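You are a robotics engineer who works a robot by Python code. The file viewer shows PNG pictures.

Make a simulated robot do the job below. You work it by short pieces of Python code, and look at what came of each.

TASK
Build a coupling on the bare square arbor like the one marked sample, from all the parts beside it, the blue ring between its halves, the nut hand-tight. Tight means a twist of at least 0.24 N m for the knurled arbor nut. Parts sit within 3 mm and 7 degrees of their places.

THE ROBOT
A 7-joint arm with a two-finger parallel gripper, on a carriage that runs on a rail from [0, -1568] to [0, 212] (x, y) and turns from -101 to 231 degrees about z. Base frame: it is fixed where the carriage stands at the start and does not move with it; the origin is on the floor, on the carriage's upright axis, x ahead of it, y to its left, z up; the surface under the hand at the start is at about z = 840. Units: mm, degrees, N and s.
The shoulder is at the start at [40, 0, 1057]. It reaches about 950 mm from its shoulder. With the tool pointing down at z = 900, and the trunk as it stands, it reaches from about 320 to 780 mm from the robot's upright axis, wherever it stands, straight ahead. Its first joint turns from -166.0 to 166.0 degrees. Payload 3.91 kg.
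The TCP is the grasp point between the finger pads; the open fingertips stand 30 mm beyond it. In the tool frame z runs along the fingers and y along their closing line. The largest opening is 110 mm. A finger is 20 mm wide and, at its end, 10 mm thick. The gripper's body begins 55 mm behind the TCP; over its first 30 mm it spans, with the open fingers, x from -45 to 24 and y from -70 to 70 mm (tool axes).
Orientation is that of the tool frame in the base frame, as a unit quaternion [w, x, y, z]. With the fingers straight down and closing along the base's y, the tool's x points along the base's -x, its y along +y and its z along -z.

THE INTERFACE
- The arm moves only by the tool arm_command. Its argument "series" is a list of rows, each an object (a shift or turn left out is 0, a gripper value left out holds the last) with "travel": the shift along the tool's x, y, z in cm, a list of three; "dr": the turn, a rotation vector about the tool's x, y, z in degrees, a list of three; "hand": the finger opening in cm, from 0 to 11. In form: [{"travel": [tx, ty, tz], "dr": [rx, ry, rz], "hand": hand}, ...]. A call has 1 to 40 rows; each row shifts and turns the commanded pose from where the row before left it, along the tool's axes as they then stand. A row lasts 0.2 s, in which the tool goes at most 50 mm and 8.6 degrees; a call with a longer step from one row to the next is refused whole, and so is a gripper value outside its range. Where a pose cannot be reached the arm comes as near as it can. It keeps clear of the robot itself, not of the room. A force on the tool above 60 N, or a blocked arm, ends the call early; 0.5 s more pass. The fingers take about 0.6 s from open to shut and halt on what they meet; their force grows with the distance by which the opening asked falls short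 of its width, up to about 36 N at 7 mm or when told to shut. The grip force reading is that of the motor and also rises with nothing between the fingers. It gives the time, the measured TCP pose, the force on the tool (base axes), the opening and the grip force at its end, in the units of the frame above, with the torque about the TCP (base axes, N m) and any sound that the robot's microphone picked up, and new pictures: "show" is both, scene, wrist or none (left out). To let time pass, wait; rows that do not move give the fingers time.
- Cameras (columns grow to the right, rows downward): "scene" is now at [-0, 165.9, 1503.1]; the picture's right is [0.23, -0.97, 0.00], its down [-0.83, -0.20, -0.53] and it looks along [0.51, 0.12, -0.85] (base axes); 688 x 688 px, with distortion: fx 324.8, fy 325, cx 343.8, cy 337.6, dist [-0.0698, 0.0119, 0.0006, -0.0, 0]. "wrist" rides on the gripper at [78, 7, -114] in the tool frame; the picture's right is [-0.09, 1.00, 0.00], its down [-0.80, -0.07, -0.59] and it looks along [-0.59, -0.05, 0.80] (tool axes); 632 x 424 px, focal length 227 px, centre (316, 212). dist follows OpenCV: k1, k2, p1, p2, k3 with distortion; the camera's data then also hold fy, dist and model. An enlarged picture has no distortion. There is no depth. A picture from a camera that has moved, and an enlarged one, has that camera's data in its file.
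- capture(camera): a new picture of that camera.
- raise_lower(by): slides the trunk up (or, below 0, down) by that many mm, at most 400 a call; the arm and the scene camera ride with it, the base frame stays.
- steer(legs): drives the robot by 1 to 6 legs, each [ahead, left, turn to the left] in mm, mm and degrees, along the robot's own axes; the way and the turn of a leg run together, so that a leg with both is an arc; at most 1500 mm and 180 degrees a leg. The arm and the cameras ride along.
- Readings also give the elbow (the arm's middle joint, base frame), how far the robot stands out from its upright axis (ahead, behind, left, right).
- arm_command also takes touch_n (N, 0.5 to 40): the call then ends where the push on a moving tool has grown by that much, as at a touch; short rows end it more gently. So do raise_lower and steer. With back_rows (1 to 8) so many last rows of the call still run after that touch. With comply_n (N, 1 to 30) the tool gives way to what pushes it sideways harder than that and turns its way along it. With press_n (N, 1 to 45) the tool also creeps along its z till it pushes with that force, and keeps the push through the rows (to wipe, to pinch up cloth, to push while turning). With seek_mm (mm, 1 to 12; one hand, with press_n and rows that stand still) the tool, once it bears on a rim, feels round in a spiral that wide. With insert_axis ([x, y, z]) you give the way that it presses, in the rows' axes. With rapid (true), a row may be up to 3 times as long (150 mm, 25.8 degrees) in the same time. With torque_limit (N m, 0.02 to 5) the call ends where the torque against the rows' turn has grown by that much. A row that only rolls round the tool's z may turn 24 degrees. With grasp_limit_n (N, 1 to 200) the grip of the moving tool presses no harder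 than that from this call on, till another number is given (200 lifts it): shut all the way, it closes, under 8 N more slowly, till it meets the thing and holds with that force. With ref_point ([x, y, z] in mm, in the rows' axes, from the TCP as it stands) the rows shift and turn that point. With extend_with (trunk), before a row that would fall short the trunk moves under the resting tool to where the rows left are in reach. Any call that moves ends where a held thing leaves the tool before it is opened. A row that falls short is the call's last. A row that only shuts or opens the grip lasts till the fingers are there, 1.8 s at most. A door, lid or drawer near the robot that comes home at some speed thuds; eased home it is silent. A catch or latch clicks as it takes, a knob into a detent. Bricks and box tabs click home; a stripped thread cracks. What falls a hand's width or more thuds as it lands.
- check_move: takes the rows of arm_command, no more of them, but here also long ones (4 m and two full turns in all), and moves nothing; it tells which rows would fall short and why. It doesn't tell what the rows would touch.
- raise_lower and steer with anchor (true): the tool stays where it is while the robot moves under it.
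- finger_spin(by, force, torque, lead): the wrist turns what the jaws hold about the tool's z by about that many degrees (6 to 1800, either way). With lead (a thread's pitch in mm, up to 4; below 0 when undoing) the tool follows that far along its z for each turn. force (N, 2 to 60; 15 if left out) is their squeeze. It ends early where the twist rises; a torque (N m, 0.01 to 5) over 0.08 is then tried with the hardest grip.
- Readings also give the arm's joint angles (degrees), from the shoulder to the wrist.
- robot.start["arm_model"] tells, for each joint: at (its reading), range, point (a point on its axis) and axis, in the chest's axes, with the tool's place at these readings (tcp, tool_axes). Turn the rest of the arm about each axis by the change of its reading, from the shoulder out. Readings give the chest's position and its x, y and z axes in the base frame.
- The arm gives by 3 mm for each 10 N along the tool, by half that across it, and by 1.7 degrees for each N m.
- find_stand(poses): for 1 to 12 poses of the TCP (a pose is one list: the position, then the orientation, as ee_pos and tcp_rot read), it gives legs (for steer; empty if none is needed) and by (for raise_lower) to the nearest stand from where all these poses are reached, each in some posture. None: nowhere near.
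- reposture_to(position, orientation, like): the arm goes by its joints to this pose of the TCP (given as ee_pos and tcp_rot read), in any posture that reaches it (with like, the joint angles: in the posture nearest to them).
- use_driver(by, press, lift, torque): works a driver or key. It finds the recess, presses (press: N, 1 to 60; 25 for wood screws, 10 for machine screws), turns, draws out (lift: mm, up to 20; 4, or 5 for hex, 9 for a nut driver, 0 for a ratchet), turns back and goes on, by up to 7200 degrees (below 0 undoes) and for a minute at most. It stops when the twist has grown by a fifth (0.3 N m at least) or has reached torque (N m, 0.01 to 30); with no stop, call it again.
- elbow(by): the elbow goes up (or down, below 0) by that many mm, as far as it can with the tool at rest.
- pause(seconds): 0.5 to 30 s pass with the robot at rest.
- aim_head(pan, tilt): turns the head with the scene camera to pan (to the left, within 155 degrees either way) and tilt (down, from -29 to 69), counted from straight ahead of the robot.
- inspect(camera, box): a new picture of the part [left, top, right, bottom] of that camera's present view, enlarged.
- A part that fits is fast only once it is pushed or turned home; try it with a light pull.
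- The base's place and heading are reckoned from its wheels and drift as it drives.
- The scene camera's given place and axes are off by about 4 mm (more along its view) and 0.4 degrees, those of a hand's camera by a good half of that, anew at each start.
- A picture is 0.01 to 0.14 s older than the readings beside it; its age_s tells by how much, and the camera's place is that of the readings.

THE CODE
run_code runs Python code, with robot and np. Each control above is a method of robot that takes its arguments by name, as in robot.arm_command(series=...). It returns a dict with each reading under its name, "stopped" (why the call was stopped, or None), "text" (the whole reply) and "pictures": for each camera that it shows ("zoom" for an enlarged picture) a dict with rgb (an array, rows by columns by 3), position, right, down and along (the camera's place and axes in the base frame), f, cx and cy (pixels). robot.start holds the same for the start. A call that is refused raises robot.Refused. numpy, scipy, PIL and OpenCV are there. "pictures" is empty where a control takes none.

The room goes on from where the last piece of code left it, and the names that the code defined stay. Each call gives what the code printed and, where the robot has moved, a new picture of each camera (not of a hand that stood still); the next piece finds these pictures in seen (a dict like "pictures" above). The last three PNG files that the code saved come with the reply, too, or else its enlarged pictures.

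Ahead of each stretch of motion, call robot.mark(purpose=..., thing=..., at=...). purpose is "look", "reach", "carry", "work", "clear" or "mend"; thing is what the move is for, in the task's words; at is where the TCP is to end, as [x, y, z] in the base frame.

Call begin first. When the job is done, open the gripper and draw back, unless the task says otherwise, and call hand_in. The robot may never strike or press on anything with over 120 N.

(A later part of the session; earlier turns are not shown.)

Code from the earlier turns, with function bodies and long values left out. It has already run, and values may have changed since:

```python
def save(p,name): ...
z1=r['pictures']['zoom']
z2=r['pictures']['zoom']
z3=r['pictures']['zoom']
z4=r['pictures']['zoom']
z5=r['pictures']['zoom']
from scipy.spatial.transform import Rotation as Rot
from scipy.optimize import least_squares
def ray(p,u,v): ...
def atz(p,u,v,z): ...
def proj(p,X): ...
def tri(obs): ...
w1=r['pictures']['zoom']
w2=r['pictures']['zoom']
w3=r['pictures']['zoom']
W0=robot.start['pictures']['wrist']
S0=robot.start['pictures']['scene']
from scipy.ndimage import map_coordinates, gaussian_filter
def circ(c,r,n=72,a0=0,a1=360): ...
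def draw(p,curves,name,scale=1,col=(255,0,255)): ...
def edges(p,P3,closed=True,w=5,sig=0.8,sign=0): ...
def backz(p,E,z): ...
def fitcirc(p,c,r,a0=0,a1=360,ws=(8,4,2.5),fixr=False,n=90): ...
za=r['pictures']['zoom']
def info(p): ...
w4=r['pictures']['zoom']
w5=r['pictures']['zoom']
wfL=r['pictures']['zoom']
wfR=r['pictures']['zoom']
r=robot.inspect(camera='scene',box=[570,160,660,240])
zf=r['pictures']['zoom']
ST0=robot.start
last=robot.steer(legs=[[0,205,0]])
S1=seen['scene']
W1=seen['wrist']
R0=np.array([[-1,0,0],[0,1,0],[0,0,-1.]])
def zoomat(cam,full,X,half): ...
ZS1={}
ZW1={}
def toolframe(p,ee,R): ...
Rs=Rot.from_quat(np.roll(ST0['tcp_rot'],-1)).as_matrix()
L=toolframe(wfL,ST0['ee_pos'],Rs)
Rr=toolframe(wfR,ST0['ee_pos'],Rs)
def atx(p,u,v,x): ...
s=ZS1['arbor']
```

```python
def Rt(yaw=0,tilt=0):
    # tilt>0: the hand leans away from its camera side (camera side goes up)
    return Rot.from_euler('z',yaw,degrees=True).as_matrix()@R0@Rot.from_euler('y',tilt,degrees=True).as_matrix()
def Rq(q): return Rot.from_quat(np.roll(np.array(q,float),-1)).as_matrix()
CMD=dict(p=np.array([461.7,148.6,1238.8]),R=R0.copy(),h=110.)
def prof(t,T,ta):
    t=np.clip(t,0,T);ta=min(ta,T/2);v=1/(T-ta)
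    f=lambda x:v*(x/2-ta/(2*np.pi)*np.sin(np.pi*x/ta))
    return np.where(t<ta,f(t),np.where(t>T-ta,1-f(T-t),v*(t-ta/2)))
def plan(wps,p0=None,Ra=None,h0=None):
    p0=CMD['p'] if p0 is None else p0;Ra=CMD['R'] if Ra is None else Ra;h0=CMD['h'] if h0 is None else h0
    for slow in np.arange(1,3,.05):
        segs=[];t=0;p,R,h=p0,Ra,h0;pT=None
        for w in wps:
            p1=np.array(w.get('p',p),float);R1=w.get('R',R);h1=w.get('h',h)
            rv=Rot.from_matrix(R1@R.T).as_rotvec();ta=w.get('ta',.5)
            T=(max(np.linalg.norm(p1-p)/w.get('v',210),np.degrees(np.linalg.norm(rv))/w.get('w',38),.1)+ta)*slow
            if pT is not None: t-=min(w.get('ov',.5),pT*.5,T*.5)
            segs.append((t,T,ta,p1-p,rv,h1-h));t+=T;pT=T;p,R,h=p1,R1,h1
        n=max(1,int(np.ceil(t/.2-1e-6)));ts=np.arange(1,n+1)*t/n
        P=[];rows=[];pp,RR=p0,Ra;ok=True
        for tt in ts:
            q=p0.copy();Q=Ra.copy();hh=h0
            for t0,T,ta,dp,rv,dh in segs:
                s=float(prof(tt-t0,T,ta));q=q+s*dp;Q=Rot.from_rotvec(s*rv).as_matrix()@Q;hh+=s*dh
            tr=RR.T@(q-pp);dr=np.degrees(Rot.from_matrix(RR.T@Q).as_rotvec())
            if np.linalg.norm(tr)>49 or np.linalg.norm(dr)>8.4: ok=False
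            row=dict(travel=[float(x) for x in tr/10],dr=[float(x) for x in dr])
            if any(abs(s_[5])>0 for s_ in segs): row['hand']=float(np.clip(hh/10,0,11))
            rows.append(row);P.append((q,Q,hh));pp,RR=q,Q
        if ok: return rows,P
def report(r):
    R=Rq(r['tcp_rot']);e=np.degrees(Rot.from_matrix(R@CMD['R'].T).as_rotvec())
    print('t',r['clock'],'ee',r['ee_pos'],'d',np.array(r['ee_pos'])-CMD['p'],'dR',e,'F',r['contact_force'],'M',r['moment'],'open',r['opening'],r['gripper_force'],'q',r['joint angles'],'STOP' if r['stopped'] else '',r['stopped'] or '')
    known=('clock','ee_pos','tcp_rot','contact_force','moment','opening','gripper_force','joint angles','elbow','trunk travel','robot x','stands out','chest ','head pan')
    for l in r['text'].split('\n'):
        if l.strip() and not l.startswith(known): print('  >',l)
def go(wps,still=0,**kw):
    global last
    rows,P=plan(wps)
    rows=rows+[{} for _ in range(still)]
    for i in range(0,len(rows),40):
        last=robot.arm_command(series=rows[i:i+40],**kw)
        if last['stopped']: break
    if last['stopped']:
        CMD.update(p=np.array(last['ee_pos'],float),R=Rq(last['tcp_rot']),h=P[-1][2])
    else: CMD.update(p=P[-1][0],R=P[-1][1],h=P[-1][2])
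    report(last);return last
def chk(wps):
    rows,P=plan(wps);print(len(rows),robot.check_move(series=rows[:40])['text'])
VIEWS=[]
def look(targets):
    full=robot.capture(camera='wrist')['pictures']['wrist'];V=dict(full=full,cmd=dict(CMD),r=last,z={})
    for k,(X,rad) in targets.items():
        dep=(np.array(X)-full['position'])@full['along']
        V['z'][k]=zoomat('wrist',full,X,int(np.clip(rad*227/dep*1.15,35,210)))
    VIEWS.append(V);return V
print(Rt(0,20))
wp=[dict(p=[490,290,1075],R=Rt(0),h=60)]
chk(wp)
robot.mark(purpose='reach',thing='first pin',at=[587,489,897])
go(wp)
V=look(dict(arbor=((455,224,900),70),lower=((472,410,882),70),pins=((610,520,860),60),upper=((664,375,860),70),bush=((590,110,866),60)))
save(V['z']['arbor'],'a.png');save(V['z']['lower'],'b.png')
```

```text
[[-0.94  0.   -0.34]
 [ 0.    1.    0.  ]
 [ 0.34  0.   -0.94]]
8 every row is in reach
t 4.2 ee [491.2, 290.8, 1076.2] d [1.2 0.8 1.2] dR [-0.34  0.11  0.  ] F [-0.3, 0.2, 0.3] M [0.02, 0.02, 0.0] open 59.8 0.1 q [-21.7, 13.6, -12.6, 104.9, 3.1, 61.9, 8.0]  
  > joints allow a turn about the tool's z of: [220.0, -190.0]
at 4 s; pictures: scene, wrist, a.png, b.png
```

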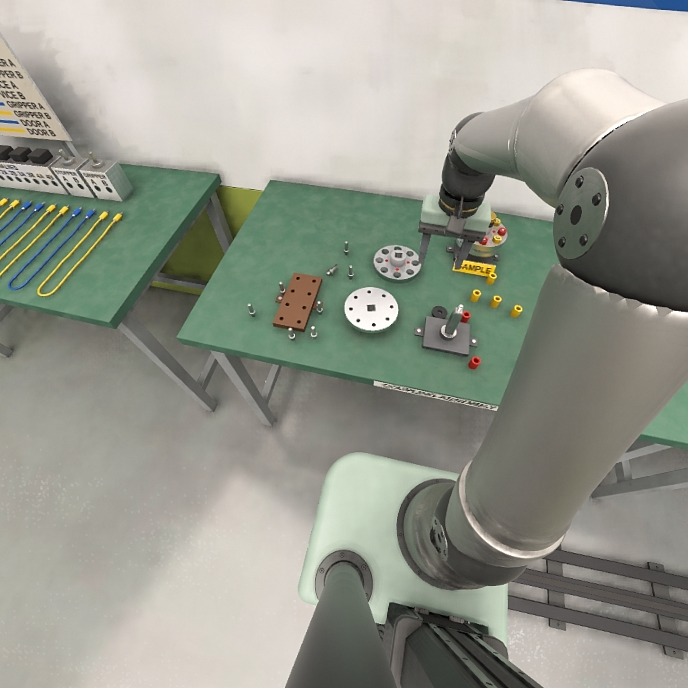

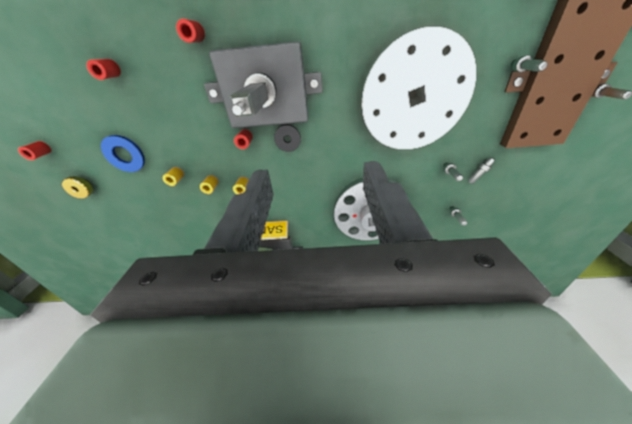

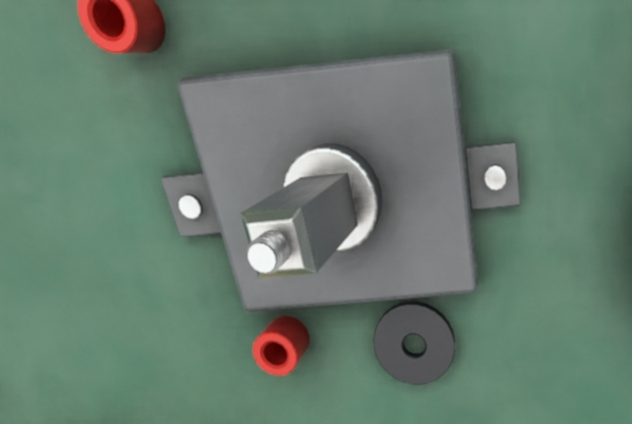

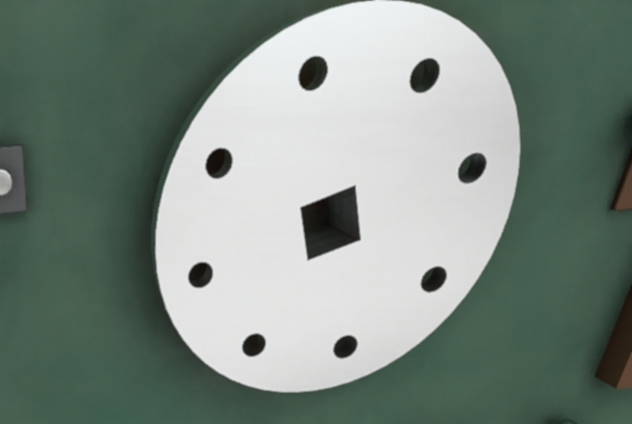

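```python
def camR(p): 
    M=np.stack([p['right'],p['down'],p['along']],1);U,_,Vt=np.linalg.svd(M);return U@Vt
for p,r in((W0,ST0),(W1,dict(ee_pos=[462.1,148.3,1238.9],tcp_rot=[0,-0.001,1,0])),(V['full'],last)):
    R=Rq(r['tcp_rot']);print(np.round(p['position'],3).tolist(),(R.T@(p['position']-r['ee_pos'])).round(2),np.degrees(Rot.from_matrix(R.T@camR(p)).as_rotvec()),np.degrees(Rot.from_matrix(R0.T@camR(p)).as_rotvec()))
print({k:last[k] for k in last if k not in('text','pictures')})
def findcirc(p,c,r,search=4.,a0=0,a1=360,fixr=False,ws=(3,2)):
    # coarse search of the centre in the plane, then edge fit
    c=np.array(c,float);key='_gm'
    if key not in p:
        G=gaussian_filter(p['rgb'].astype(float),(1.2,1.2,0));gy,gx=np.gradient(G,axis=(0,1));p[key]=(gx,gy)
    gx,gy=p[key]
    uv=proj(p,circ(c,r,48,a0,a1));t=np.gradient(uv,axis=0);n=np.stack([t[:,1],-t[:,0]],1);n/=np.linalg.norm(n,axis=1)[:,None]
    sc=p['f']/((c-p['position'])@p['along']);m=int(np.ceil(search*sc));H,Wd=gx.shape[:2]
    o=np.arange(-m,m+1);du,dv=np.meshgrid(o,o)
    U=np.clip(np.rint(uv[:,0][None,None]+du[...,None]).astype(int),0,Wd-1);Vv=np.clip(np.rint(uv[:,1][None,None]+dv[...,None]).astype(int),0,H-1)
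    g=np.linalg.norm(gx[Vv,U]*n[:,0,None]+gy[Vv,U]*n[:,1,None],axis=-1)
    S=np.sqrt(g).mean(-1);i=np.unravel_index(S.argmax(),S.shape)
    u0,v0=proj(p,c)[0];c=atz(p,u0+du[i],v0+dv[i],c[2])
    c,rr,e,E=fitcirc(p,c,r,a0,a1,ws=ws,fixr=fixr)
    return c,rr,e*sc,len(E)
def pick(zs,X,r):
    best=None
    for k,p in zs.items():
        if (np.array(X)-p['position'])@p['along']<20: continue
        uv=proj(p,circ(X,r,12));H,Wd=p['rgb'].shape[:2]
        if uv.min()>6 and uv[:,0].max()<Wd-6 and uv[:,1].max()<H-6 and (best is None or p['f']>best['f']): best=p
    return best
LM={}
for i in range(8):
    a=np.radians(16.95+45*i);LM['L%d'%i]=dict(X=np.array([472.5+49*np.cos(a),411+49*np.sin(a),880]),r=4.78)
for k,X in dict(r1=(516,184),r2=(392,158),r3=(419,37),r4=(509,-132),y1=(664,117),y2=(592,159),y3=(585,107),y4=(566,55)).items(): LM[k]=dict(X=np.array([*X,868.]),r=10.)
LM['ring']=dict(X=np.array([529.5,-12.4,846]),r=14.1)
LM['washer']=dict(X=np.array([525.5,247,845]),r=5.6)
LM['scL']=dict(X=np.array([453.5,290,850]),r=3.8);LM['scR']=dict(X=np.array([453.5,158,850]),r=3.8)
LM['stud']=dict(X=np.array([453.5,224.4,968]),r=4.)
for nm,zs in(('S1',ZS1),('W1',ZW1),('V0',V['z'])):
    print(nm)
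    for k,l in LM.items():
        p=pick(zs,l['X'],l['r']+3)
        if p is None: continue
        c,rr,e,n=findcirc(p,l['X'],l['r'],5);print(' ',k,c,round(2*rr,2),round(e,2),n)
```

```text
[383.5, -48.4, 1352.8] [  77.58    7.86 -114.3 ] [-27.51 -30.32  91.66] [-27.53 -30.28  91.55]
[384.2, 155.2, 1352.3] [  77.89    7.06 -113.4 ] [-27.62 -30.23  91.5 ] [-27.65 -30.19  91.39]
[414.5, 299.4, 1189.4] [  76.93    7.92 -113.1 ] [-27.76 -30.2   91.47] [-27.41 -30.38  91.37]
{'stopped': None, 'clock': 4.2, 'ee_pos': [491.2, 290.8, 1076.2], 'tcp_rot': [-0.001, 0.0, 1.0, -0.003], 'contact_force': [-0.3, 0.2, 0.3], 'moment': [0.02, 0.02, 0.0], 'opening': 59.8, 'gripper_force': 0.1, 'joint angles': [-21.7, 13.6, -12.6, 104.9, 3.1, 61.9, 8.0], 'elbow': [158.6, 243.6, 1416.5], "joints allow a turn about the tool's z of": [220.0, -190.0], 'trunk travel left (down, up)': [-502.0, 88.0], 'robot x, y, heading': [3.1, 204.6, 0.2], 'stands out': [538.0, 209.0, 259.0, 1983.0], 'chest position': [0.3, 204.8, 1057.6], 'chest axes': [[1.0, 0.0, 0.0], [0.0, 1.0, 0.0], [0.0, 0.0, 1.0]], 'head pan, tilt': [13.3, 58.2]}
S1
  L0 [519.27 428.75 880.  ] 9.64 0.07 90
  L1 [495.35 457.69 880.  ] 9.65 0.09 90
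  L2 [458.01 461.45 880.  ] 9.63 0.08 90
  L3 [428.99 437.65 880.  ] 9.61 0.05 90
  L4 [425.37 400.36 880.  ] 9.62 0.06 90
  L5 [449.26 371.44 880.  ] 9.62 0.06 90
  L6 [486.69 367.78 880.  ] 9.62 0.09 90
  L7 [515.73 391.56 880.  ] 9.64 0.07 90
  r1 [516.28 186.01 868.  ] 20.04 0.1 85
  r2 [392.57 160.27 868.  ] 20.0 0.12 90
  r3 [418.8   40.17 868.  ] 20.04 0.1 90
  r4 [ 508.75 -128.76  868.  ] 20.12 0.12 90
  y1 [663.29 119.61 868.  ] 20.09 0.12 89
  y2 [592.21 161.56 868.  ] 20.08 0.1 90
  y3 [585.14 109.55 868.  ] 20.09 0.13 90
  y4 [566.4   57.93 868.  ] 20.08 0.11 90
  ring [530.21 -10.9  846.  ] 28.31 0.13 89
  washer [525.51 246.53 845.  ] 11.4 0.24 75
  scL [455.37 292.4  850.  ] 8.79 0.17 90
  scR [455.83 160.4  850.  ] 8.8 0.16 90
  stud [454.24 226.87 968.  ] 7.8 0.09 90
W1
  L0 [523.78 430.72 880.  ] 9.31 0.08 90
  L1 [499.54 460.61 880.  ] 9.36 0.08 90
  L2 [461.25 464.63 880.  ] 9.49 0.1 90
  L3 [431.43 440.37 880.  ] 9.47 0.08 90
  L4 [427.48 402.07 880.  ] 9.44 0.1 90
  L5 [451.76 372.13 880.  ] 9.37 0.09 90
  L6 [490.   368.15 880.  ] 9.32 0.06 90
  L7 [519.82 392.38 880.  ] 9.28 0.06 90
  r1 [516.27 182.91 868.  ] 20.52 0.13 90
  r2 [389.58 157.1  868.  ] 20.66 0.09 89
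  r3 [415.75  33.7  868.  ] 20.57 0.11 82
  r4 [ 504.47 -134.45  868.  ] 20.13 0.41 47
  y1 [665.76 114.35 868.  ] 20.53 0.15 90
  y2 [593.67 157.53 868.  ] 20.64 0.14 90
  y3 [586.14 104.34 868.  ] 20.59 0.12 89
  y4 [566.63  51.48 868.  ] 20.59 0.1 90
  ring [527.19 -17.69 846.  ] 29.06 0.15 85
  washer [524.93 245.69 845.  ] 12.64 0.09 90
  scL [454.71 292.22 850.  ] 9.03 0.14 90
  scR [454.41 156.69 850.  ] 9.04 0.11 90
  stud [455.36 224.68 968.  ] 8.11 0.13 90
V0
  L0 [525.41 431.24 880.  ] 9.35 0.09 90
  L1 [501.13 461.27 880.  ] 9.4 0.07 90
  L2 [462.79 465.33 880.  ] 9.53 0.09 90
  L3 [432.84 441.04 880.  ] 9.53 0.08 90
  L4 [428.84 402.62 880.  ] 9.53 0.06 90
  L5 [453.15 372.62 880.  ] 9.47 0.07 90
  L6 [491.47 368.58 880.  ] 9.37 0.08 90
  L7 [521.38 392.87 880.  ] 9.32 0.05 90
  r1 [517.75 180.93 868.  ] 20.61 0.13 90
  y2 [595.68 155.59 868.  ] 20.77 0.16 69
  y3 [588.04 102.14 868.  ] 20.76 0.11 90
  y4 [568.32  49.01 868.  ] 20.79 0.09 90
  washer [526.64 243.9  845.  ] 12.71 0.06 90
  scL [455.96 291.54 850.  ] 9.12 0.07 90
  scR [455.43 155.38 850.  ] 9.19 0.12 90
  stud [456.55 222.19 968.  ] 8.22 0.09 90
at 4 s; pictures: none, as the robot has not moved
```

```python
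def corr(p,pos,Rm):
    q=dict(p);q['position']=np.array(pos);q['right'],q['down'],q['along']=Rm[:,0],Rm[:,1],Rm[:,2];return q
def measure(zs,LMs,search=5,skip=(),pose=None):
    obs={}
    for k,l in LMs.items():
        if k in skip: continue
        z2_={a:(b if pose is None else corr(b,*pose)) for a,b in zs.items()}
        p=pick(z2_,l['X'],l['r']+2)
        if p is None: continue
        c,rr,e,n=findcirc(p,l['X'],l['r'],search)
        if e<0.2 and n>80 and abs(rr-l['r'])<0.07*l['r']+.3:
            u,v=proj(p,c)[0];obs[k]=(np.array([(u-p['cx'])/p['f'],(v-p['cy'])/p['f']]),rr/np.linalg.norm(c-p['position']))
    return obs
LM['washer']['r']=6.2;LM['scL']['r']=LM['scR']['r']=4.5
ZS0=dict(z2=z2,z3=z3,z4=z4,z5=z5,za=za);ZW0=dict(w1=w1,w2=w2,w3=w3,w4=w4,w5=w5)
BV=[dict(n='S0',cam='s',st=0,p=S0,obs=measure(ZS0,LM,6,skip=('washer',))),dict(n='W0',cam='w',st=0,p=W0,obs=measure(ZW0,LM,8)),
    dict(n='S1',cam='s',st=1,p=S1,obs=measure(ZS1,LM,6,skip=('r1',))),dict(n='W1',cam='w',st=1,p=W1,obs=measure(ZW1,LM,7)),dict(n='V0',cam='w',st=1,p=V['full'],obs=measure(V['z'],LM,7))]
for b in BV: print(b['n'],list(b['obs']))
def rv(x): return Rot.from_rotvec(np.radians(x)).as_matrix()
def BA(BV,verbose=True):
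    names=[k for k in LM if sum(k in b['obs'] for b in BV)>=2];ix={k:i for i,k in enumerate(names)}
    nv=len(BV);x0=np.concatenate([np.zeros(15+6*nv)]+[LM[k]['X'] for k in names])
    def poses(x):
        out=[]
        for j,b in enumerate(BV):
            m=x[0:6] if b['cam']=='w' else x[6:12];d=x[15+6*j:21+6*j]
            Rc=camR(b['p']);pos=b['p']['position']+Rc@m[:3]+d[:3];Rc=rv(d[3:])@Rc@rv(m[3:])
            if b['st']==0: Q=rv([0,0,x[14]]);pos=Q@pos+[x[12],x[13],0];Rc=Q@Rc
            out.append((pos,Rc))
        return out
    groups=[[k for k in names if k[0]=='L'],[k for k in names if k[0] in 'ry' and k[1].isdigit()],[k for k in names if k[:2]=='sc'],[k for k in names if k[0]=='K'],[k for k in names if k[0]=='U']]
    def res(x,split=False):
        X=x[15+6*nv:].reshape(-1,3);r=[];per=[]
        for b,(pos,Rc) in zip(BV,poses(x)):
            ks=[k for k in b['obs'] if k in ix]
            Y=(X[[ix[k] for k in ks]]-pos)@Rc;o=np.array([b['obs'][k][0] for k in ks]).reshape(-1,2)
            e=(Y[:,:2]/Y[:,2:]-o)*b['p']['f']/0.04;r.append(e.ravel());per.append(e)
        if split: return per
        r+= [x[0:3]/1.5,x[3:6]/.2,x[6:9]/3,x[9:12]/.3,x[12:14]/3,x[14:15]/.2]
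        for j,b in enumerate(BV): d=x[15+6*j:21+6*j];r+=[d[:3]/(.4 if b['cam']=='w' else .3),d[3:]/(.08 if b['cam']=='w' else .03)]
        for g in groups:
            if len(g)>1: z=X[[ix[k] for k in g],2];r.append((z-z.mean())/.03)
        return np.concatenate(r)
    s=least_squares(res,x0,loss='soft_l1',x_scale='jac');x=s.x
    for k in names: LM[k]['X']=x[15+6*nv:].reshape(-1,3)[ix[k]].copy()
    for j,(b,ps,e) in enumerate(zip(BV,poses(x),res(x,True))):
        b['pose']=ps
        if verbose: print(b['n'],'d',x[15+6*j:21+6*j],'rms',np.sqrt((e**2).mean()).round(2),len(e))
    if verbose:
        print('wrist',x[:6],'scene',x[6:12],'base',x[12:15])
        for k in names: print(k,LM[k]['X'],[round(2*b['obs'][k][1]*np.linalg.norm(LM[k]['X']-b['pose'][0]),2) for b in BV if k in b['obs']])
    return x
xb=BA(BV)
r=robot.inspect(camera='wrist',box=[230,150,410,270]); wf=r['pictures']['zoom'];save(wf,'a.png')
save(V['z']['pins'],'b.png')
```

```text
S0 ['L0', 'L1', 'L2', 'L3', 'L4', 'L5', 'L6', 'L7', 'r1', 'r2', 'r3', 'r4', 'y1', 'y2', 'y3', 'y4', 'ring', 'scL', 'stud']
W0 ['L0', 'L1', 'L2', 'L3', 'L4', 'L5', 'L6', 'L7', 'r1', 'r2', 'r4', 'y2', 'y3', 'y4', 'ring', 'scR', 'stud']
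S1 ['L0', 'L1', 'L2', 'L3', 'L4', 'L5', 'L6', 'L7', 'r2', 'r3', 'r4', 'y1', 'y2', 'y3', 'y4', 'ring', 'scL', 'scR', 'stud']
W1 ['L0', 'L1', 'L2', 'L3', 'L4', 'L5', 'L6', 'L7', 'r1', 'r2', 'r3', 'r4', 'y1', 'y2', 'y3', 'y4', 'ring', 'washer', 'scL', 'scR', 'stud']
V0 ['L0', 'L1', 'L2', 'L3', 'L4', 'L5', 'L6', 'L7', 'r1', 'y3', 'y4', 'washer', 'scL', 'scR', 'stud']
S0 d [-0.13  0.03  0.13 -0.02  0.01 -0.01] rms 0.37 19
W0 d [ 0.24 -0.05 -0.05  0.04 -0.03  0.1 ] rms 0.45 17
S1 d [ 0.13 -0.01 -0.08  0.02 -0.01  0.01] rms 0.61 19
W1 d [ 0.05  0.81  0.28 -0.03 -0.01 -0.07] rms 0.43 21
V0 d [-0.35 -0.61 -0.32 -0.02  0.02 -0.  ] rms 0.36 15
wrist [-0.36 -0.71  0.9  -0.2  -0.07 -0.1 ] scene [ -1.48  -5.96 -16.65  -0.24   0.08   0.33] base [ 0.02 -0.05  0.02]
L0 [524.99 428.59 880.63] [np.float64(9.81), np.float64(9.29), np.float64(9.86), np.float64(9.28), np.float64(9.29)]
L1 [500.82 458.32 880.62] [np.float64(9.8), np.float64(9.35), np.float64(9.88), np.float64(9.32), np.float64(9.33)]
L2 [462.73 462.27 880.62] [np.float64(9.75), np.float64(9.44), np.float64(9.85), np.float64(9.45), np.float64(9.45)]
L3 [433.01 438.12 880.62] [np.float64(9.78), np.float64(9.48), np.float64(9.84), np.float64(9.43), np.float64(9.45)]
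L4 [429.08 400.03 880.62] [np.float64(9.8), np.float64(9.45), np.float64(9.85), np.float64(9.4), np.float64(9.46)]
L5 [453.24 370.3  880.62] [np.float64(9.78), np.float64(9.36), np.float64(9.85), np.float64(9.34), np.float64(9.4)]
L6 [491.34 366.35 880.63] [np.float64(9.79), np.float64(9.28), np.float64(9.85), np.float64(9.29), np.float64(9.3)]
L7 [521.07 390.5  880.63] [np.float64(9.82), np.float64(9.25), np.float64(9.86), np.float64(9.24), np.float64(9.26)]
r1 [516.32 181.46 873.21] [np.float64(20.37), np.float64(20.37), np.float64(20.28), np.float64(20.22)]
r2 [391.11 156.11 873.2 ] [np.float64(20.22), np.float64(20.34), np.float64(20.32), np.float64(20.4)]
r3 [416.9   34.13 873.2 ] [np.float64(20.31), np.float64(20.35), np.float64(20.33)]
r4 [ 506.8  -137.45  873.2 ] [np.float64(20.38), np.float64(20.29), np.float64(20.41), np.float64(20.31)]
y1 [664.51 113.7  873.2 ] [np.float64(20.34), np.float64(20.37), np.float64(20.32)]
y2 [592.99 156.47 873.2 ] [np.float64(20.33), np.float64(20.47), np.float64(20.37), np.float64(20.41)]
y3 [585.56 103.86 873.2 ] [np.float64(20.35), np.float64(20.46), np.float64(20.38), np.float64(20.37), np.float64(20.39)]
y4 [566.27  51.56 873.2 ] [np.float64(20.34), np.float64(20.4), np.float64(20.37), np.float64(20.37), np.float64(20.44)]
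ring [526.59 -16.21 854.01] [np.float64(28.63), np.float64(28.74), np.float64(28.58), np.float64(28.6)]
washer [524.7  243.3  851.59] [np.float64(12.46), np.float64(12.43)]
scL [455.81 289.82 854.03] [np.float64(8.97), np.float64(8.94), np.float64(8.94), np.float64(8.98)]
scR [455.46 155.62 854.03] [np.float64(9.0), np.float64(8.95), np.float64(8.95), np.float64(9.05)]
stud [455.56 222.87 973.22] [np.float64(7.95), np.float64(7.94), np.float64(7.94), np.float64(7.98), np.float64(7.98)]
at 4 s; pictures: a.png, b.png
```

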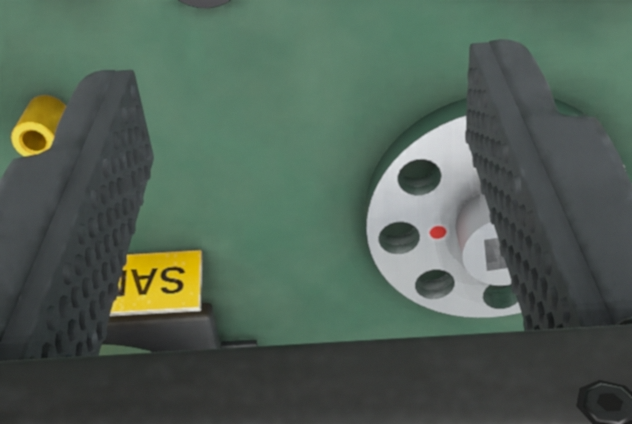

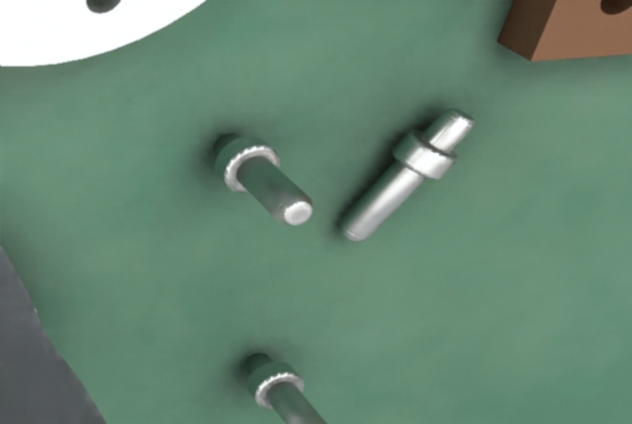

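```python
MOUNT=dict(p=np.array([77.6,7.5,-113.6]),R=Rot.from_rotvec(np.radians([-27.58,-30.27,91.48])).as_matrix())
Rm=MOUNT['R']@rv(xb[3:6]);pm=MOUNT['p']+MOUNT['R']@xb[:3];print(pm)
T=corr(wf,pm,Rm)
for uv in((133,70),(154,157),(470,44),(465,137)): print(atz(T,*uv,30))
for p,uv in((wfL,(365,58)),(wfL,(404,175)),(wfR,(193,66)),(wfR,(176,190))): print(atz(corr(p,pm,Rm),*uv,30))
B={b['n']:b for b in BV}
def C(p,n): return corr(p,*B[n]['pose'])
pv=C(V['z']['pins'],'V0');pw=C(ZW1['pins'],'W1');ps=C(ZS1['pins'],'S1');pr=C(ZS1['rack'],'S1');p4=C(z4,'S0')
print('f top',tri([(pv,298,212),(pw,322,166),(ps,408.5,376)]))
print('g top',tri([(pw,327,384),(ps,371,165)]))
print('lying short end',tri([(ps,207,443),(pv,461,118),(pw,453,93)]),'long',tri([(ps,291,368),(pv,353,233),(pw,357,202)]))
for k,a,b in(('a',(63,365),(64,356)),('b',(255,485),(306,499)),('c',(374,478),(440,490)),('d',(424,354),(476,343)),('e',(242,257),(248,228)),('f',(616,175),(663,132))): print(k,tri([(p4,*a),(pr,*b)]))
sa=C(ZS1['arbor'],'S1');va=C(V['z']['arbor'],'V0');wa=C(ZW1['arbor'],'W1')
print('sq top',tri([(sa,344,308),(va,302,207),(wa,374,198)]),tri([(sa,410,319),(va,242,213),(wa,318,203)]))
print('sq bot',tri([(sa,274,451),(va,348,174),(wa,339,167)]),tri([(sa,335,462),(wa,293,172)]))
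print('tab bot',tri([(sa,43,465),(wa,494,135),(va,514,143)]))
```

```text
[  77.67    7.15 -112.45]
[ 10.87 -32.46  30.  ]
[ -9.3  -32.35  30.  ]
[10.69 33.01 30.  ]
[-9.99 32.76 30.  ]
[ 11.06 -58.82  30.  ]
[ -9.48 -59.05  30.  ]
[10.66 59.47 30.  ]
[-9.54 59.75 30.  ]
f top (array([588.53, 490.19, 893.13]), [0.08, 0.2, 0.14])
g top (array([676.28, 521.91, 893.83]), [0.18, 0.18])
lying short end (array([581.36, 554.5 , 855.64]), [0.2, 0.35, 0.15]) long (array([621.4 , 536.46, 853.54]), [0.33, 0.2, 0.43])
a (array([411.27, 704.26, 892.64]), [0.16, 0.16])
b (array([366.55, 585.01, 892.7 ]), [0.1, 0.1])
c (array([383.22, 535.12, 891.2 ]), [0.0, 0.0])
d (array([454.94, 539.81, 893.67]), [0.2, 0.2])
e (array([494.94, 653.14, 891.33]), [0.32, 0.32])
f (array([586.02, 489.27, 895.45]), [0.36, 0.36])
sq top (array([446.51, 232.04, 952.75]), [0.36, 0.49, 0.39]) (array([446.44, 213.3 , 953.13]), [0.41, 0.4, 0.48])
sq bot (array([446.59, 232.04, 875.96]), [0.19, 0.34, 0.33]) (array([446.1 , 213.44, 877.31]), [0.29, 0.29])
tab bot (array([444.16, 299.3 , 847.84]), [0.2, 0.42, 0.58])
at 4 s; pictures: none, as the robot has not moved
```

```python
def nrm(p,u,v): return np.array([(u-p['cx'])/p['f'],(v-p['cy'])/p['f']])
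# finger corners: (sign x, sign y, opening, normalised pixel)
FING=[(1,-1,59.9,nrm(wf,133,70)),(-1,-1,59.9,nrm(wf,154,157)),(1,1,59.9,nrm(wf,470,44)),(-1,1,59.9,nrm(wf,465,137)),
      (1,-1,109.9,nrm(wfL,365,58)),(-1,-1,109.9,nrm(wfL,404,175)),(1,1,109.9,nrm(wfR,193,66)),(-1,1,109.9,nrm(wfR,176,190))]
def mount(x): return MOUNT['p']+MOUNT['R']@x[:3], MOUNT['R']@rv(x[3:6])
def BA(BV,verbose=True,lm=True):
    names=[k for k in LM if sum(k in b['obs'] for b in BV)>=2];ix={k:i for i,k in enumerate(names)}
    nv=len(BV);N0=18;x0=np.concatenate([np.zeros(N0+6*nv)]+[LM[k]['X'] for k in names])
    def poses(x):
        out=[]
        for j,b in enumerate(BV):
            m=x[0:6] if b['cam']=='w' else x[6:12];d=x[N0+6*j:N0+6+6*j]
            Rc=b.setdefault('Rc',camR(b['p']));pos=b['p']['position']+Rc@m[:3]+d[:3];Rc=rv(d[3:])@Rc@rv(m[3:])
            if b['st']==0: Q=rv([0,0,x[14]]);pos=Q@pos+[x[12],x[13],0];Rc=Q@Rc
            out.append((pos,Rc))
        return out
    groups=[[k for k in names if k[0]=='L'],[k for k in names if k[0] in 'ry' and k[1].isdigit()],[k for k in names if k[:2]=='sc'],[k for k in names if k[0]=='K'],[k for k in names if k[0]=='U'],[k for k in names if k[0]=='M']]
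    for b in BV:
        b['ks']=[k for k in b['obs'] if k in ix];b['ii']=[ix[k] for k in b['ks']];b['o']=np.array([b['obs'][k][0] for k in b['ks']]).reshape(-1,2)
    def res(x,split=False):
        X=x[N0+6*nv:].reshape(-1,3);r=[];per=[]
        for b,(pos,Rc) in zip(BV,poses(x)):
            Y=(X[b['ii']]-pos)@Rc
            e=(Y[:,:2]/Y[:,2:]-b['o'])*b['p']['f']/0.05;r.append(e.ravel());per.append(e)
        pm,Rm=mount(x)
        Y=(np.array([[sx*(10+x[15]),sy*(o/2+x[16]),30] for sx,sy,o,_ in FING])-pm)@Rm
        ef=(Y[:,:2]/Y[:,2:]-np.array([f[3] for f in FING]))*227/.25
        if split: return per,ef
        r+= [ef.ravel(),x[0:3]/[2.5,2.5,8],x[3:6]/.25,x[6:9]/[4,4,12],x[9:12]/.4,x[12:14]/3,x[14:15]/.2,x[15:18]/1.]
        for j,b in enumerate(BV): d=x[N0+6*j:N0+6+6*j];r+=[d[:3]/(.5 if b['cam']=='w' else .3),d[3:]/(.08 if b['cam']=='w' else .03)]
        for g in groups:
            if len(g)>1: z=X[[ix[k] for k in g],2];r.append((z-z.mean())/.03)
        return np.concatenate(r)
    s=least_squares(res,x0,loss='soft_l1',x_scale='jac');x=s.x
    for k in names: LM[k]['X']=x[N0+6*nv:].reshape(-1,3)[ix[k]].copy()
    per,ef=res(x,True)
    for j,(b,ps,e) in enumerate(zip(BV,poses(x),per)):
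        b['pose']=ps
        if verbose: print(b['n'],'d',x[N0+6*j:N0+6+6*j],'rms',np.sqrt((e**2).mean()).round(2),len(e))
    sd=np.sqrt(np.diag(np.linalg.inv(s.jac.T@s.jac)))
    if verbose:
        print('wrist',x[:6],'+-',sd[:6],'scene',x[6:12],'base',x[12:15],'finger',x[15:17],'rms',np.sqrt((ef**2).mean()).round(2),'mount',mount(x)[0])
        if lm:
          for k in names: print(k,LM[k]['X'],np.array([2*b['obs'][k][1]*np.linalg.norm(LM[k]['X']-b['pose'][0]) for b in BV if k in b['obs']]))
    return x
xb=BA(BV)
B={b['n']:b for b in BV}
pv=C(V['z']['pins'],'V0');pw=C(ZW1['pins'],'W1');ps=C(ZS1['pins'],'S1');pr=C(ZS1['rack'],'S1');p4=C(z4,'S0')
PIN={}
PIN['f']=tri([(pv,298,212),(pw,322,166),(ps,408.5,376)])[0];zt=PIN['f'][2]
PIN['g']=tri([(pw,327,384),(ps,371,165)])[0]
for k,b in(('a',(64,356)),('b',(306,499)),('c',(440,490)),('d',(476,343)),('e',(248,228))): PIN[k]=atz(pr,*b,zt)
print(PIN)
sa=C(ZS1['arbor'],'S1');va=C(V['z']['arbor'],'V0');wa=C(ZW1['arbor'],'W1')
print('tab bot',tri([(sa,43,465),(wa,494,135),(va,514,143)]))
```

```text
S0 d [-0.1   0.02  0.09 -0.01  0.01 -0.01] rms 0.3 19
W0 d [ 0.33 -0.08  0.03  0.05 -0.03  0.09] rms 0.36 17
S1 d [ 0.12 -0.02 -0.08  0.01 -0.01  0.01] rms 0.49 19
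W1 d [ 0.06  0.63  0.38 -0.02 -0.01 -0.08] rms 0.35 21
V0 d [-0.55 -0.39 -0.55 -0.01  0.03 -0.01] rms 0.29 15
wrist [-0.68 -1.55 10.99 -0.2  -0.01 -0.2 ] +- [0.23 0.24 0.86 0.07 0.08 0.07] scene [ 0.65 -4.87 -7.74 -0.24  0.02  0.24] base [ 0.33 -0.57  0.02] finger [-0.45  0.73] rms 0.77 mount [  72.39    6.34 -103.85]
L0 [530.04 428.45 871.17] [9.83 9.3  9.88 9.3  9.3 ]
L1 [505.77 458.19 871.17] [9.82 9.37 9.9  9.34 9.35]
L2 [467.59 462.08 871.17] [9.77 9.46 9.87 9.46 9.47]
L3 [437.85 437.83 871.17] [9.8  9.5  9.86 9.44 9.47]
L4 [433.99 399.65 871.17] [9.82 9.47 9.87 9.42 9.47]
L5 [458.25 369.9  871.17] [9.8  9.38 9.87 9.36 9.42]
L6 [496.44 366.02 871.17] [9.81 9.3  9.87 9.31 9.32]
L7 [526.18 390.27 871.17] [9.84 9.27 9.88 9.26 9.28]
r1 [521.81 180.81 863.75] [20.41 20.41 20.32 20.26]
r2 [396.4  155.17 863.74] [20.26 20.38 20.36 20.44]
r3 [422.47  33.   863.74] [20.35 20.39 20.37]
r4 [ 512.87 -138.75  863.74] [20.42 20.33 20.45 20.35]
y1 [670.42 113.19 863.74] [20.38 20.41 20.36]
y2 [598.67 155.92 863.74] [20.37 20.51 20.41 20.45]
y3 [591.33 103.19 863.74] [20.39 20.5  20.42 20.41 20.43]
y4 [572.1   50.75 863.74] [20.38 20.44 20.41 20.41 20.48]
ring [532.47 -17.23 844.51] [28.69 28.8  28.64 28.66]
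washer [530.1  242.78 842.08] [12.48 12.45]
scL [460.98 289.26 844.54] [8.99 8.96 8.96 9.  ]
scR [460.88 154.8  844.53] [9.02 8.97 8.97 9.07]
stud [460.86 222.18 963.95] [7.97 7.96 7.96 8.   8.  ]
{'f': array([593.59, 490.29, 883.69]), 'g': array([681.45, 522.24, 884.39]), 'a': array([415.45, 704.24, 883.69]), 'b': array([370.63, 584.73, 883.69]), 'c': array([386.6 , 534.42, 883.69]), 'd': array([460.29, 539.94, 883.69]), 'e': array([498.47, 652.67, 883.69])}
tab bot (array([449.28, 298.75, 838.32]), [0.2, 0.42, 0.58])
at 4 s; pictures: none, as the robot has not moved
```

```python
def campose(p,x=None):
    x=xb if x is None else x
    Rc=camR(p);return p['position']+Rc@x[:3],Rc@rv(x[3:6])
def look(targets):
    full=robot.capture(camera='wrist')['pictures']['wrist'];V=dict(full=full,cmd=dict(CMD),r=last,z={})
    fc=corr(full,*campose(full));V['pose']=campose(full)
    for k,(X,rad) in targets.items():
        dep=(np.array(X)-fc['position'])@fc['along']
        V['z'][k]=zoomat('wrist',fc,X,int(np.clip(rad*227/dep*1.15,35,210)))
    VIEWS.append(V);return V
def tcp(): return CMD['p']+CMD['R']@[0,0,20]
go([dict(p=[593.6,490.3,935],R=Rt(30),h=28)])
V=look(dict(pin=((593.6,490.3,860),25),ly=((607,546,845),28),g=((681,522,860),25),lower=((482,414,871),70),upper=((669,375,855),70),fing=(CMD['p']+CMD['R']@[0,0,25],20)))
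save(V['z']['pin'],'a.png');save(V['z']['ly'],'b.png');save(V['z']['fing'],'c.png')
```

```text
t 6.5 ee [595.1, 489.9, 935.1] d [ 1.5 -0.4  0.1] dR [-0.05 -0.25  0.02] F [0.2, -0.9, -0.4] M [-0.03, 0.03, 0.01] open 28.9 0.2 q [-28.3, 45.5, -1.7, 76.2, 1.3, 58.2, -3.6]  
  > joints allow a turn about the tool's z of: [200.0, -200.0]
at 7 s; pictures: scene, wrist, a.png, b.png, c.png
```

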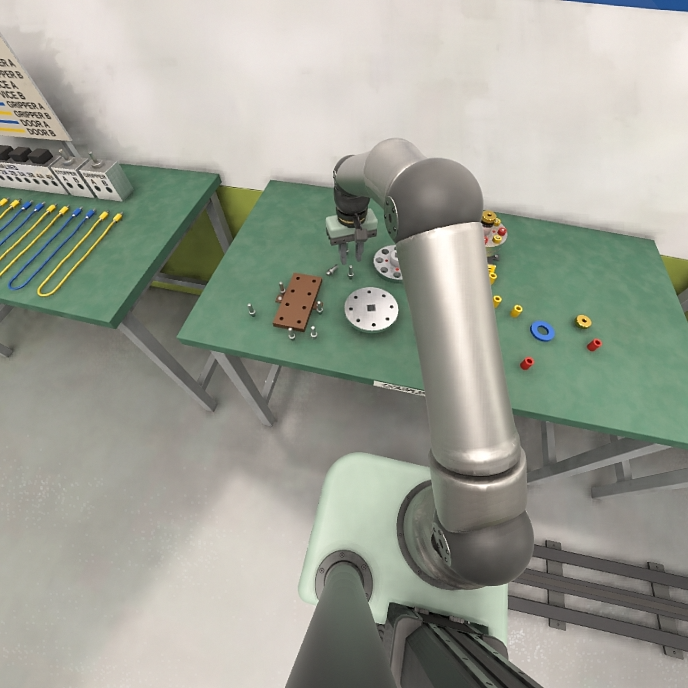

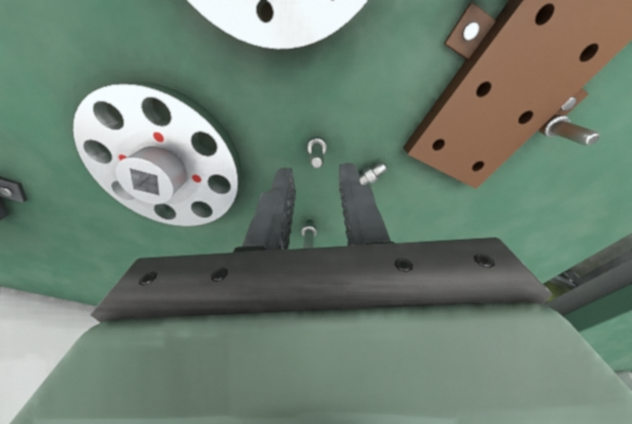

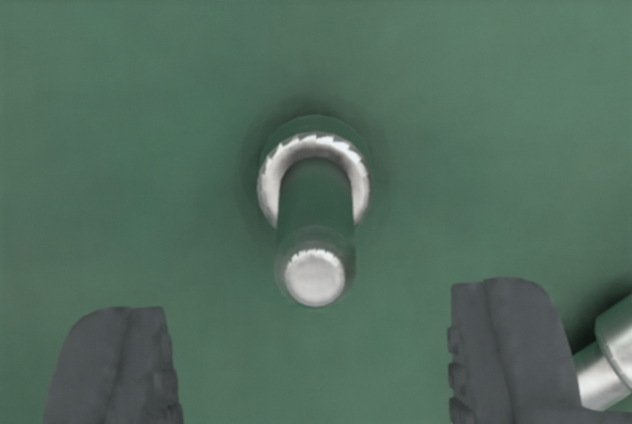

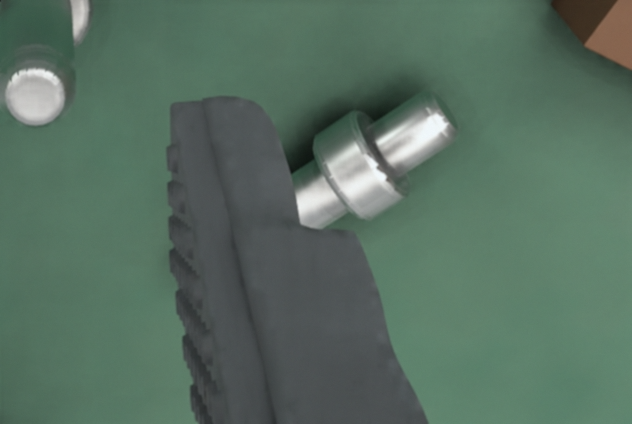

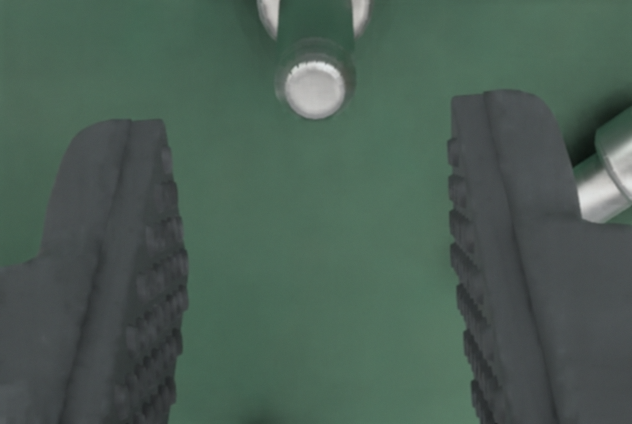

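```python
V1=V;V0=VIEWS[0]
fc=corr(V['full'],*V['pose'])
for k,uv,h in(('rack',(520,100),85),('rack2',(470,120),50),('L',(280,35),36),('tab',(470,35),36)):
    V['z'][k]=robot.inspect(camera='wrist',box=[int(uv[0]-h*1.49),uv[1]-h if uv[1]>h else 0,min(632,int(uv[0]+h*1.49)),uv[1]+h])['pictures']['zoom']
su=C(ZS1['upper'],'S1');s0u=C(z2,'S0');vu=corr(V['z']['upper'],*V['pose'])
# upper half holes
for i,uv in enumerate([(471,111),(396,127),(355,176),(374,230),(443,259),(521,242),(560,191),(539,138)]):
    c,rr,e,n=findcirc(s0u,atz(s0u,*uv,850.5),10.8,3);LM['U%d'%i]=dict(X=c,r=rr);print(c,2*rr,e)
for i,uv in enumerate([(351,201),(446,217),(321,275),(418,293),(289,354),(388,373),(255,437),(357,457)]):
    c,rr,e,n=findcirc(pr,atz(pr,*uv,852.5),5,3);LM['K%d'%i]=dict(X=c,r=rr);print(c,2*rr,e)
for k in PIN: LM['P'+k]=dict(X=PIN[k].copy(),r=3.2)
def sub(keys): return {k:l for k,l in LM.items() if k[0] in keys}
for n,zs in(('S0',ZS0),('W0',ZW0),('S1',ZS1),('W1',ZW1),('V0',V0['z'])):
    o=measure(zs,sub('UK'),3,pose=B[n]['pose'],skip=('U0',));B[n]['obs'].update(o);print(n,list(o))
    if n[0]!='S':
        o=measure(zs,sub('P'),2,pose=B[n]['pose']);B[n]['obs'].update(o);print(n,list(o))
o=measure(V['z'],LM,3,pose=V['pose'],skip=('U0',));print(list(o))
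BV.append(dict(n='V1',cam='w',st=1,p=V['full'],obs=o))
FING+=[(1,-1,28.9,nrm(V['z']['fing'],163,119)),(1,1,28.9,nrm(V['z']['fing'],451,96))]
xb=BA(BV);B={b['n']:b for b in BV}
```

```text
[723.57 380.25 850.5 ] 21.6339052517034 0.09646577580815333
[704.67 413.81 850.5 ] 21.65754496554556 0.0912723404274304
[667.56 424.23 850.5 ] 21.695966905649087 0.0936917399147444
[633.99 405.36 850.5 ] 21.667108633741183 0.08868107062695536
[623.66 368.24 850.5 ] 21.692190941058545 0.09563694176648331
[642.52 334.64 850.5 ] 21.677358262054796 0.10354498398687371
[679.64 324.24 850.5 ] 21.660671025218424 0.10059966968563781
[713.2  343.11 850.5 ] 21.681822264892052 0.08811463624750886
[549.44 626.02 852.5 ] 10.385423696174716 0.08417790974990369
[549.41 580.83 852.5 ] 10.397320456137948 0.07900893688652412
[504.22 626.06 852.5 ] 10.401914377798517 0.07722753442004804
[504.18 580.88 852.5 ] 10.388292124139607 0.07914109010104865
[459.02 626.12 852.5 ] 10.402806501007062 0.06038335821965373
[459.   580.91 852.5 ] 10.421486944124297 0.06105943420089653
[413.82 626.15 852.5 ] 10.407303965562996 0.07559968620094998
[413.79 580.96 852.5 ] 10.422153340293484 0.06652574890977565
S0 ['U1', 'U2', 'U3', 'U4', 'U5', 'U6', 'U7', 'K0', 'K1', 'K2', 'K3', 'K4', 'K5', 'K6', 'K7']
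W0 ['U2', 'U3', 'U4', 'U6', 'U7']
W0 []
S1 ['U1', 'U2', 'U3', 'U4', 'U5', 'U6', 'U7', 'K0', 'K1', 'K2', 'K3', 'K4', 'K5', 'K6', 'K7']
W1 ['K0', 'K1', 'K2', 'K3', 'K4', 'K5', 'K6', 'K7']
W1 ['Pc']
V0 ['U5', 'U6', 'U7']
V0 []
['U1', 'U2', 'U3', 'U4', 'U5', 'U6', 'K0', 'K1', 'K2', 'K3', 'K4']
S0 d [-0.1   0.02  0.08 -0.01  0.   -0.01] rms 0.32 34
W0 d [ 0.33 -0.05 -0.18  0.03 -0.01  0.1 ] rms 0.32 22
S1 d [ 0.12 -0.03 -0.06  0.01 -0.    0.01] rms 0.45 34
W1 d [-0.2   0.44  0.18 -0.02 -0.   -0.06] rms 0.4 29
V0 d [-1.08 -0.81 -0.15 -0.04  0.05  0.01] rms 0.3 18
V1 d [ 0.43  0.18  0.11  0.03 -0.04 -0.01] rms 0.19 11
wrist [-0.77 -1.47 10.81 -0.18  0.02 -0.23] +- [0.18 0.18 0.57 0.06 0.06 0.06] scene [ 1.95 -4.73 -6.89 -0.24 -0.    0.18] base [0.44 0.02 0.03] finger [-0.42  0.78] rms 0.7 mount [  72.44    6.25 -104.03]
L0 [528.7  427.49 872.74] [9.8  9.27 9.85 9.26 9.27]
L1 [504.48 457.1  872.74] [9.79 9.34 9.86 9.31 9.31]
L2 [466.43 460.94 872.74] [9.74 9.43 9.84 9.43 9.44]
L3 [436.83 436.75 872.74] [9.76 9.46 9.83 9.41 9.44]
L4 [433.02 398.7  872.74] [9.79 9.44 9.83 9.39 9.44]
L5 [457.25 369.09 872.74] [9.77 9.35 9.83 9.32 9.39]
L6 [495.3  365.25 872.74] [9.77 9.26 9.83 9.28 9.29]
L7 [524.9  389.45 872.74] [9.8  9.24 9.84 9.23 9.24]
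r1 [520.78 180.71 865.44] [20.34 20.33 20.24 20.19]
r2 [395.87 155.02 865.43] [20.18 20.31 20.28 20.36]
r3 [422.    33.32 865.43] [20.27 20.32 20.29]
r4 [ 512.3  -137.69  865.44] [20.35 20.25 20.38 20.27]
y1 [668.93 113.54 865.44] [20.31 20.33 20.29]
y2 [597.39 156.   865.43] [20.3  20.43 20.34 20.38]
y3 [590.13 103.47 865.43] [20.31 20.42 20.35 20.33 20.36]
y4 [571.04  51.19 865.43] [20.3  20.36 20.33 20.34 20.4 ]
ring [531.63 -16.57 846.33] [28.58 28.68 28.53 28.55]
washer [528.96 242.47 843.79] [12.44 12.41]
scL [460.03 288.71 846.28] [8.96 8.93 8.93 8.97]
scR [460.1  154.71 846.28] [8.99 8.94 8.94 9.04]
stud [460.08 221.88 965.2 ] [7.94 7.93 7.93 7.97 7.97]
U1 [699.93 412.19 854.83] [21.5  21.56 21.12]
U2 [663.12 422.46 854.83] [21.53 21.11 21.56 21.13]
U3 [629.82 403.69 854.83] [21.5  21.03 21.54 21.15]
U4 [619.57 366.85 854.83] [21.53 20.96 21.56 21.22]
U5 [638.4  333.54 854.83] [21.52 21.57 21.19 21.26]
U6 [675.25 323.28 854.83] [21.5  20.95 21.55 21.22 21.31]
U7 [708.55 342.05 854.83] [21.52 20.92 21.53 21.19]
K0 [547.25 624.05 854.67] [10.31 10.34  9.7  10.02]
K1 [547.29 579.16 854.67] [10.32 10.39  9.69 10.27]
K2 [502.26 624.12 854.68] [10.29 10.35  9.74 10.28]
K3 [502.29 579.16 854.67] [10.32 10.41  9.74 10.32]
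K4 [457.26 624.05 854.67] [10.34 10.36  9.81 10.2 ]
K5 [457.32 579.1  854.67] [10.34 10.37  9.83]
K6 [412.3  624.06 854.67] [10.33 10.36  9.87]
K7 [412.33 579.09 854.67] [10.33 10.37  9.89]
at 7 s; pictures: 058_zoom.png, 059_zoom.png, 060_zoom.png
```

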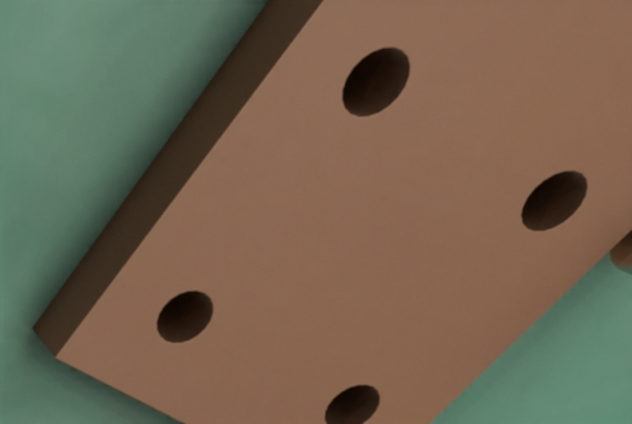

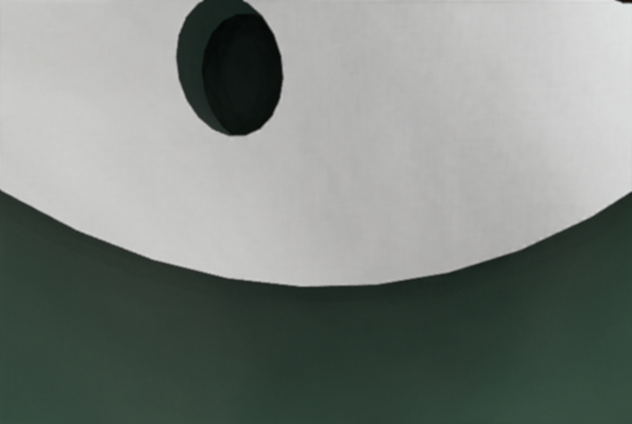

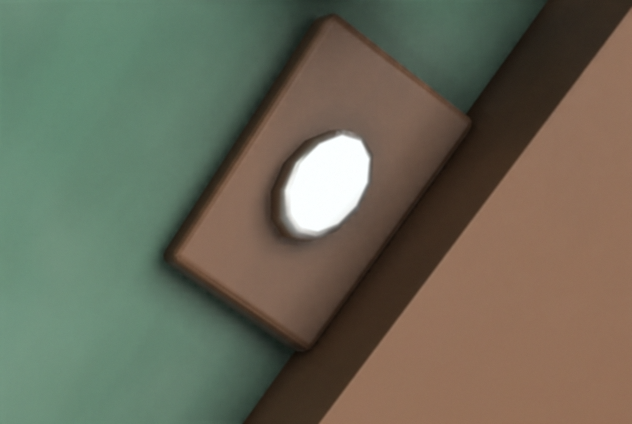

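```python
pp=C(V1['z']['pin'],'V1');pl=C(V1['z']['ly'],'V1');pv=C(V0['z']['pins'],'V0');pw=C(ZW1['pins'],'W1');ps=C(ZS1['pins'],'S1')
Xf,e=tri([(pv,298,212),(pw,322,166),(ps,408.5,376),(pp,315,277.5)]);print(Xf,e)
c,rr,e,n=findcirc(pp,Xf,3.3,1);print('top',c,2*rr,e)
for z in (854,855,856,857): c,rr,e,E=fitcirc(pp,[*Xf[:2],z],7,30+80,30+280,ws=(5,3));print('collar',c,2*rr,e)
def axcirc(o,a,s,r,n=60):
    a=a/np.linalg.norm(a);u=np.cross(a,[.3,.5,.8]);u/=np.linalg.norm(u);v=np.cross(a,u);t=np.linspace(0,2*np.pi,n,endpoint=False)
    return o+s*a+r*(np.cos(t)[:,None]*u+np.sin(t)[:,None]*v)
PROF=[(0,3.5),(2.5,4.5),(10,7),(16,7),(16,4.5),(42,4.5),(45,3.3)]
def pinc(o,a=np.array([0,0,1.])): return [axcirc(o,a,s,r) for s,r in PROF]
a_,_=tri([(ps,207,443),(pv,461,118),(pw,453,93)]);b_,_=tri([(ps,291,368),(pv,353,233),(pw,357,202)]);print(a_,b_,np.linalg.norm(a_-b_))
draw(pp,pinc(np.array([*Xf[:2],Xf[2]-45])),'a.png',2)
draw(pl,pinc(a_,b_-a_),'b.png',2)
draw(pv,pinc(a_,b_-a_)+pinc(np.array([*Xf[:2],Xf[2]-45])),'c.png',2)
```

```text
[592.1  489.27 885.08] [0.09, 0.19, 0.09, 0.16]
top [592.   489.13 885.08] 6.817806138779498 0.42060537866122205
collar [593.12 489.66 854.  ] 14.794283245109936 0.0677928249403239
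collar [592.82 489.51 855.  ] 14.759951089057441 0.07756325093436178
collar [592.48 489.35 856.  ] 14.684741573711948 0.08222243382885974
collar [592.12 489.18 857.  ] 14.584437984959212 0.07841520683337588
[584.57 553.35 847.8 ] [624.59 535.46 845.7 ] 43.89030714048253
at 7 s; pictures: a.png, b.png, c.png
```

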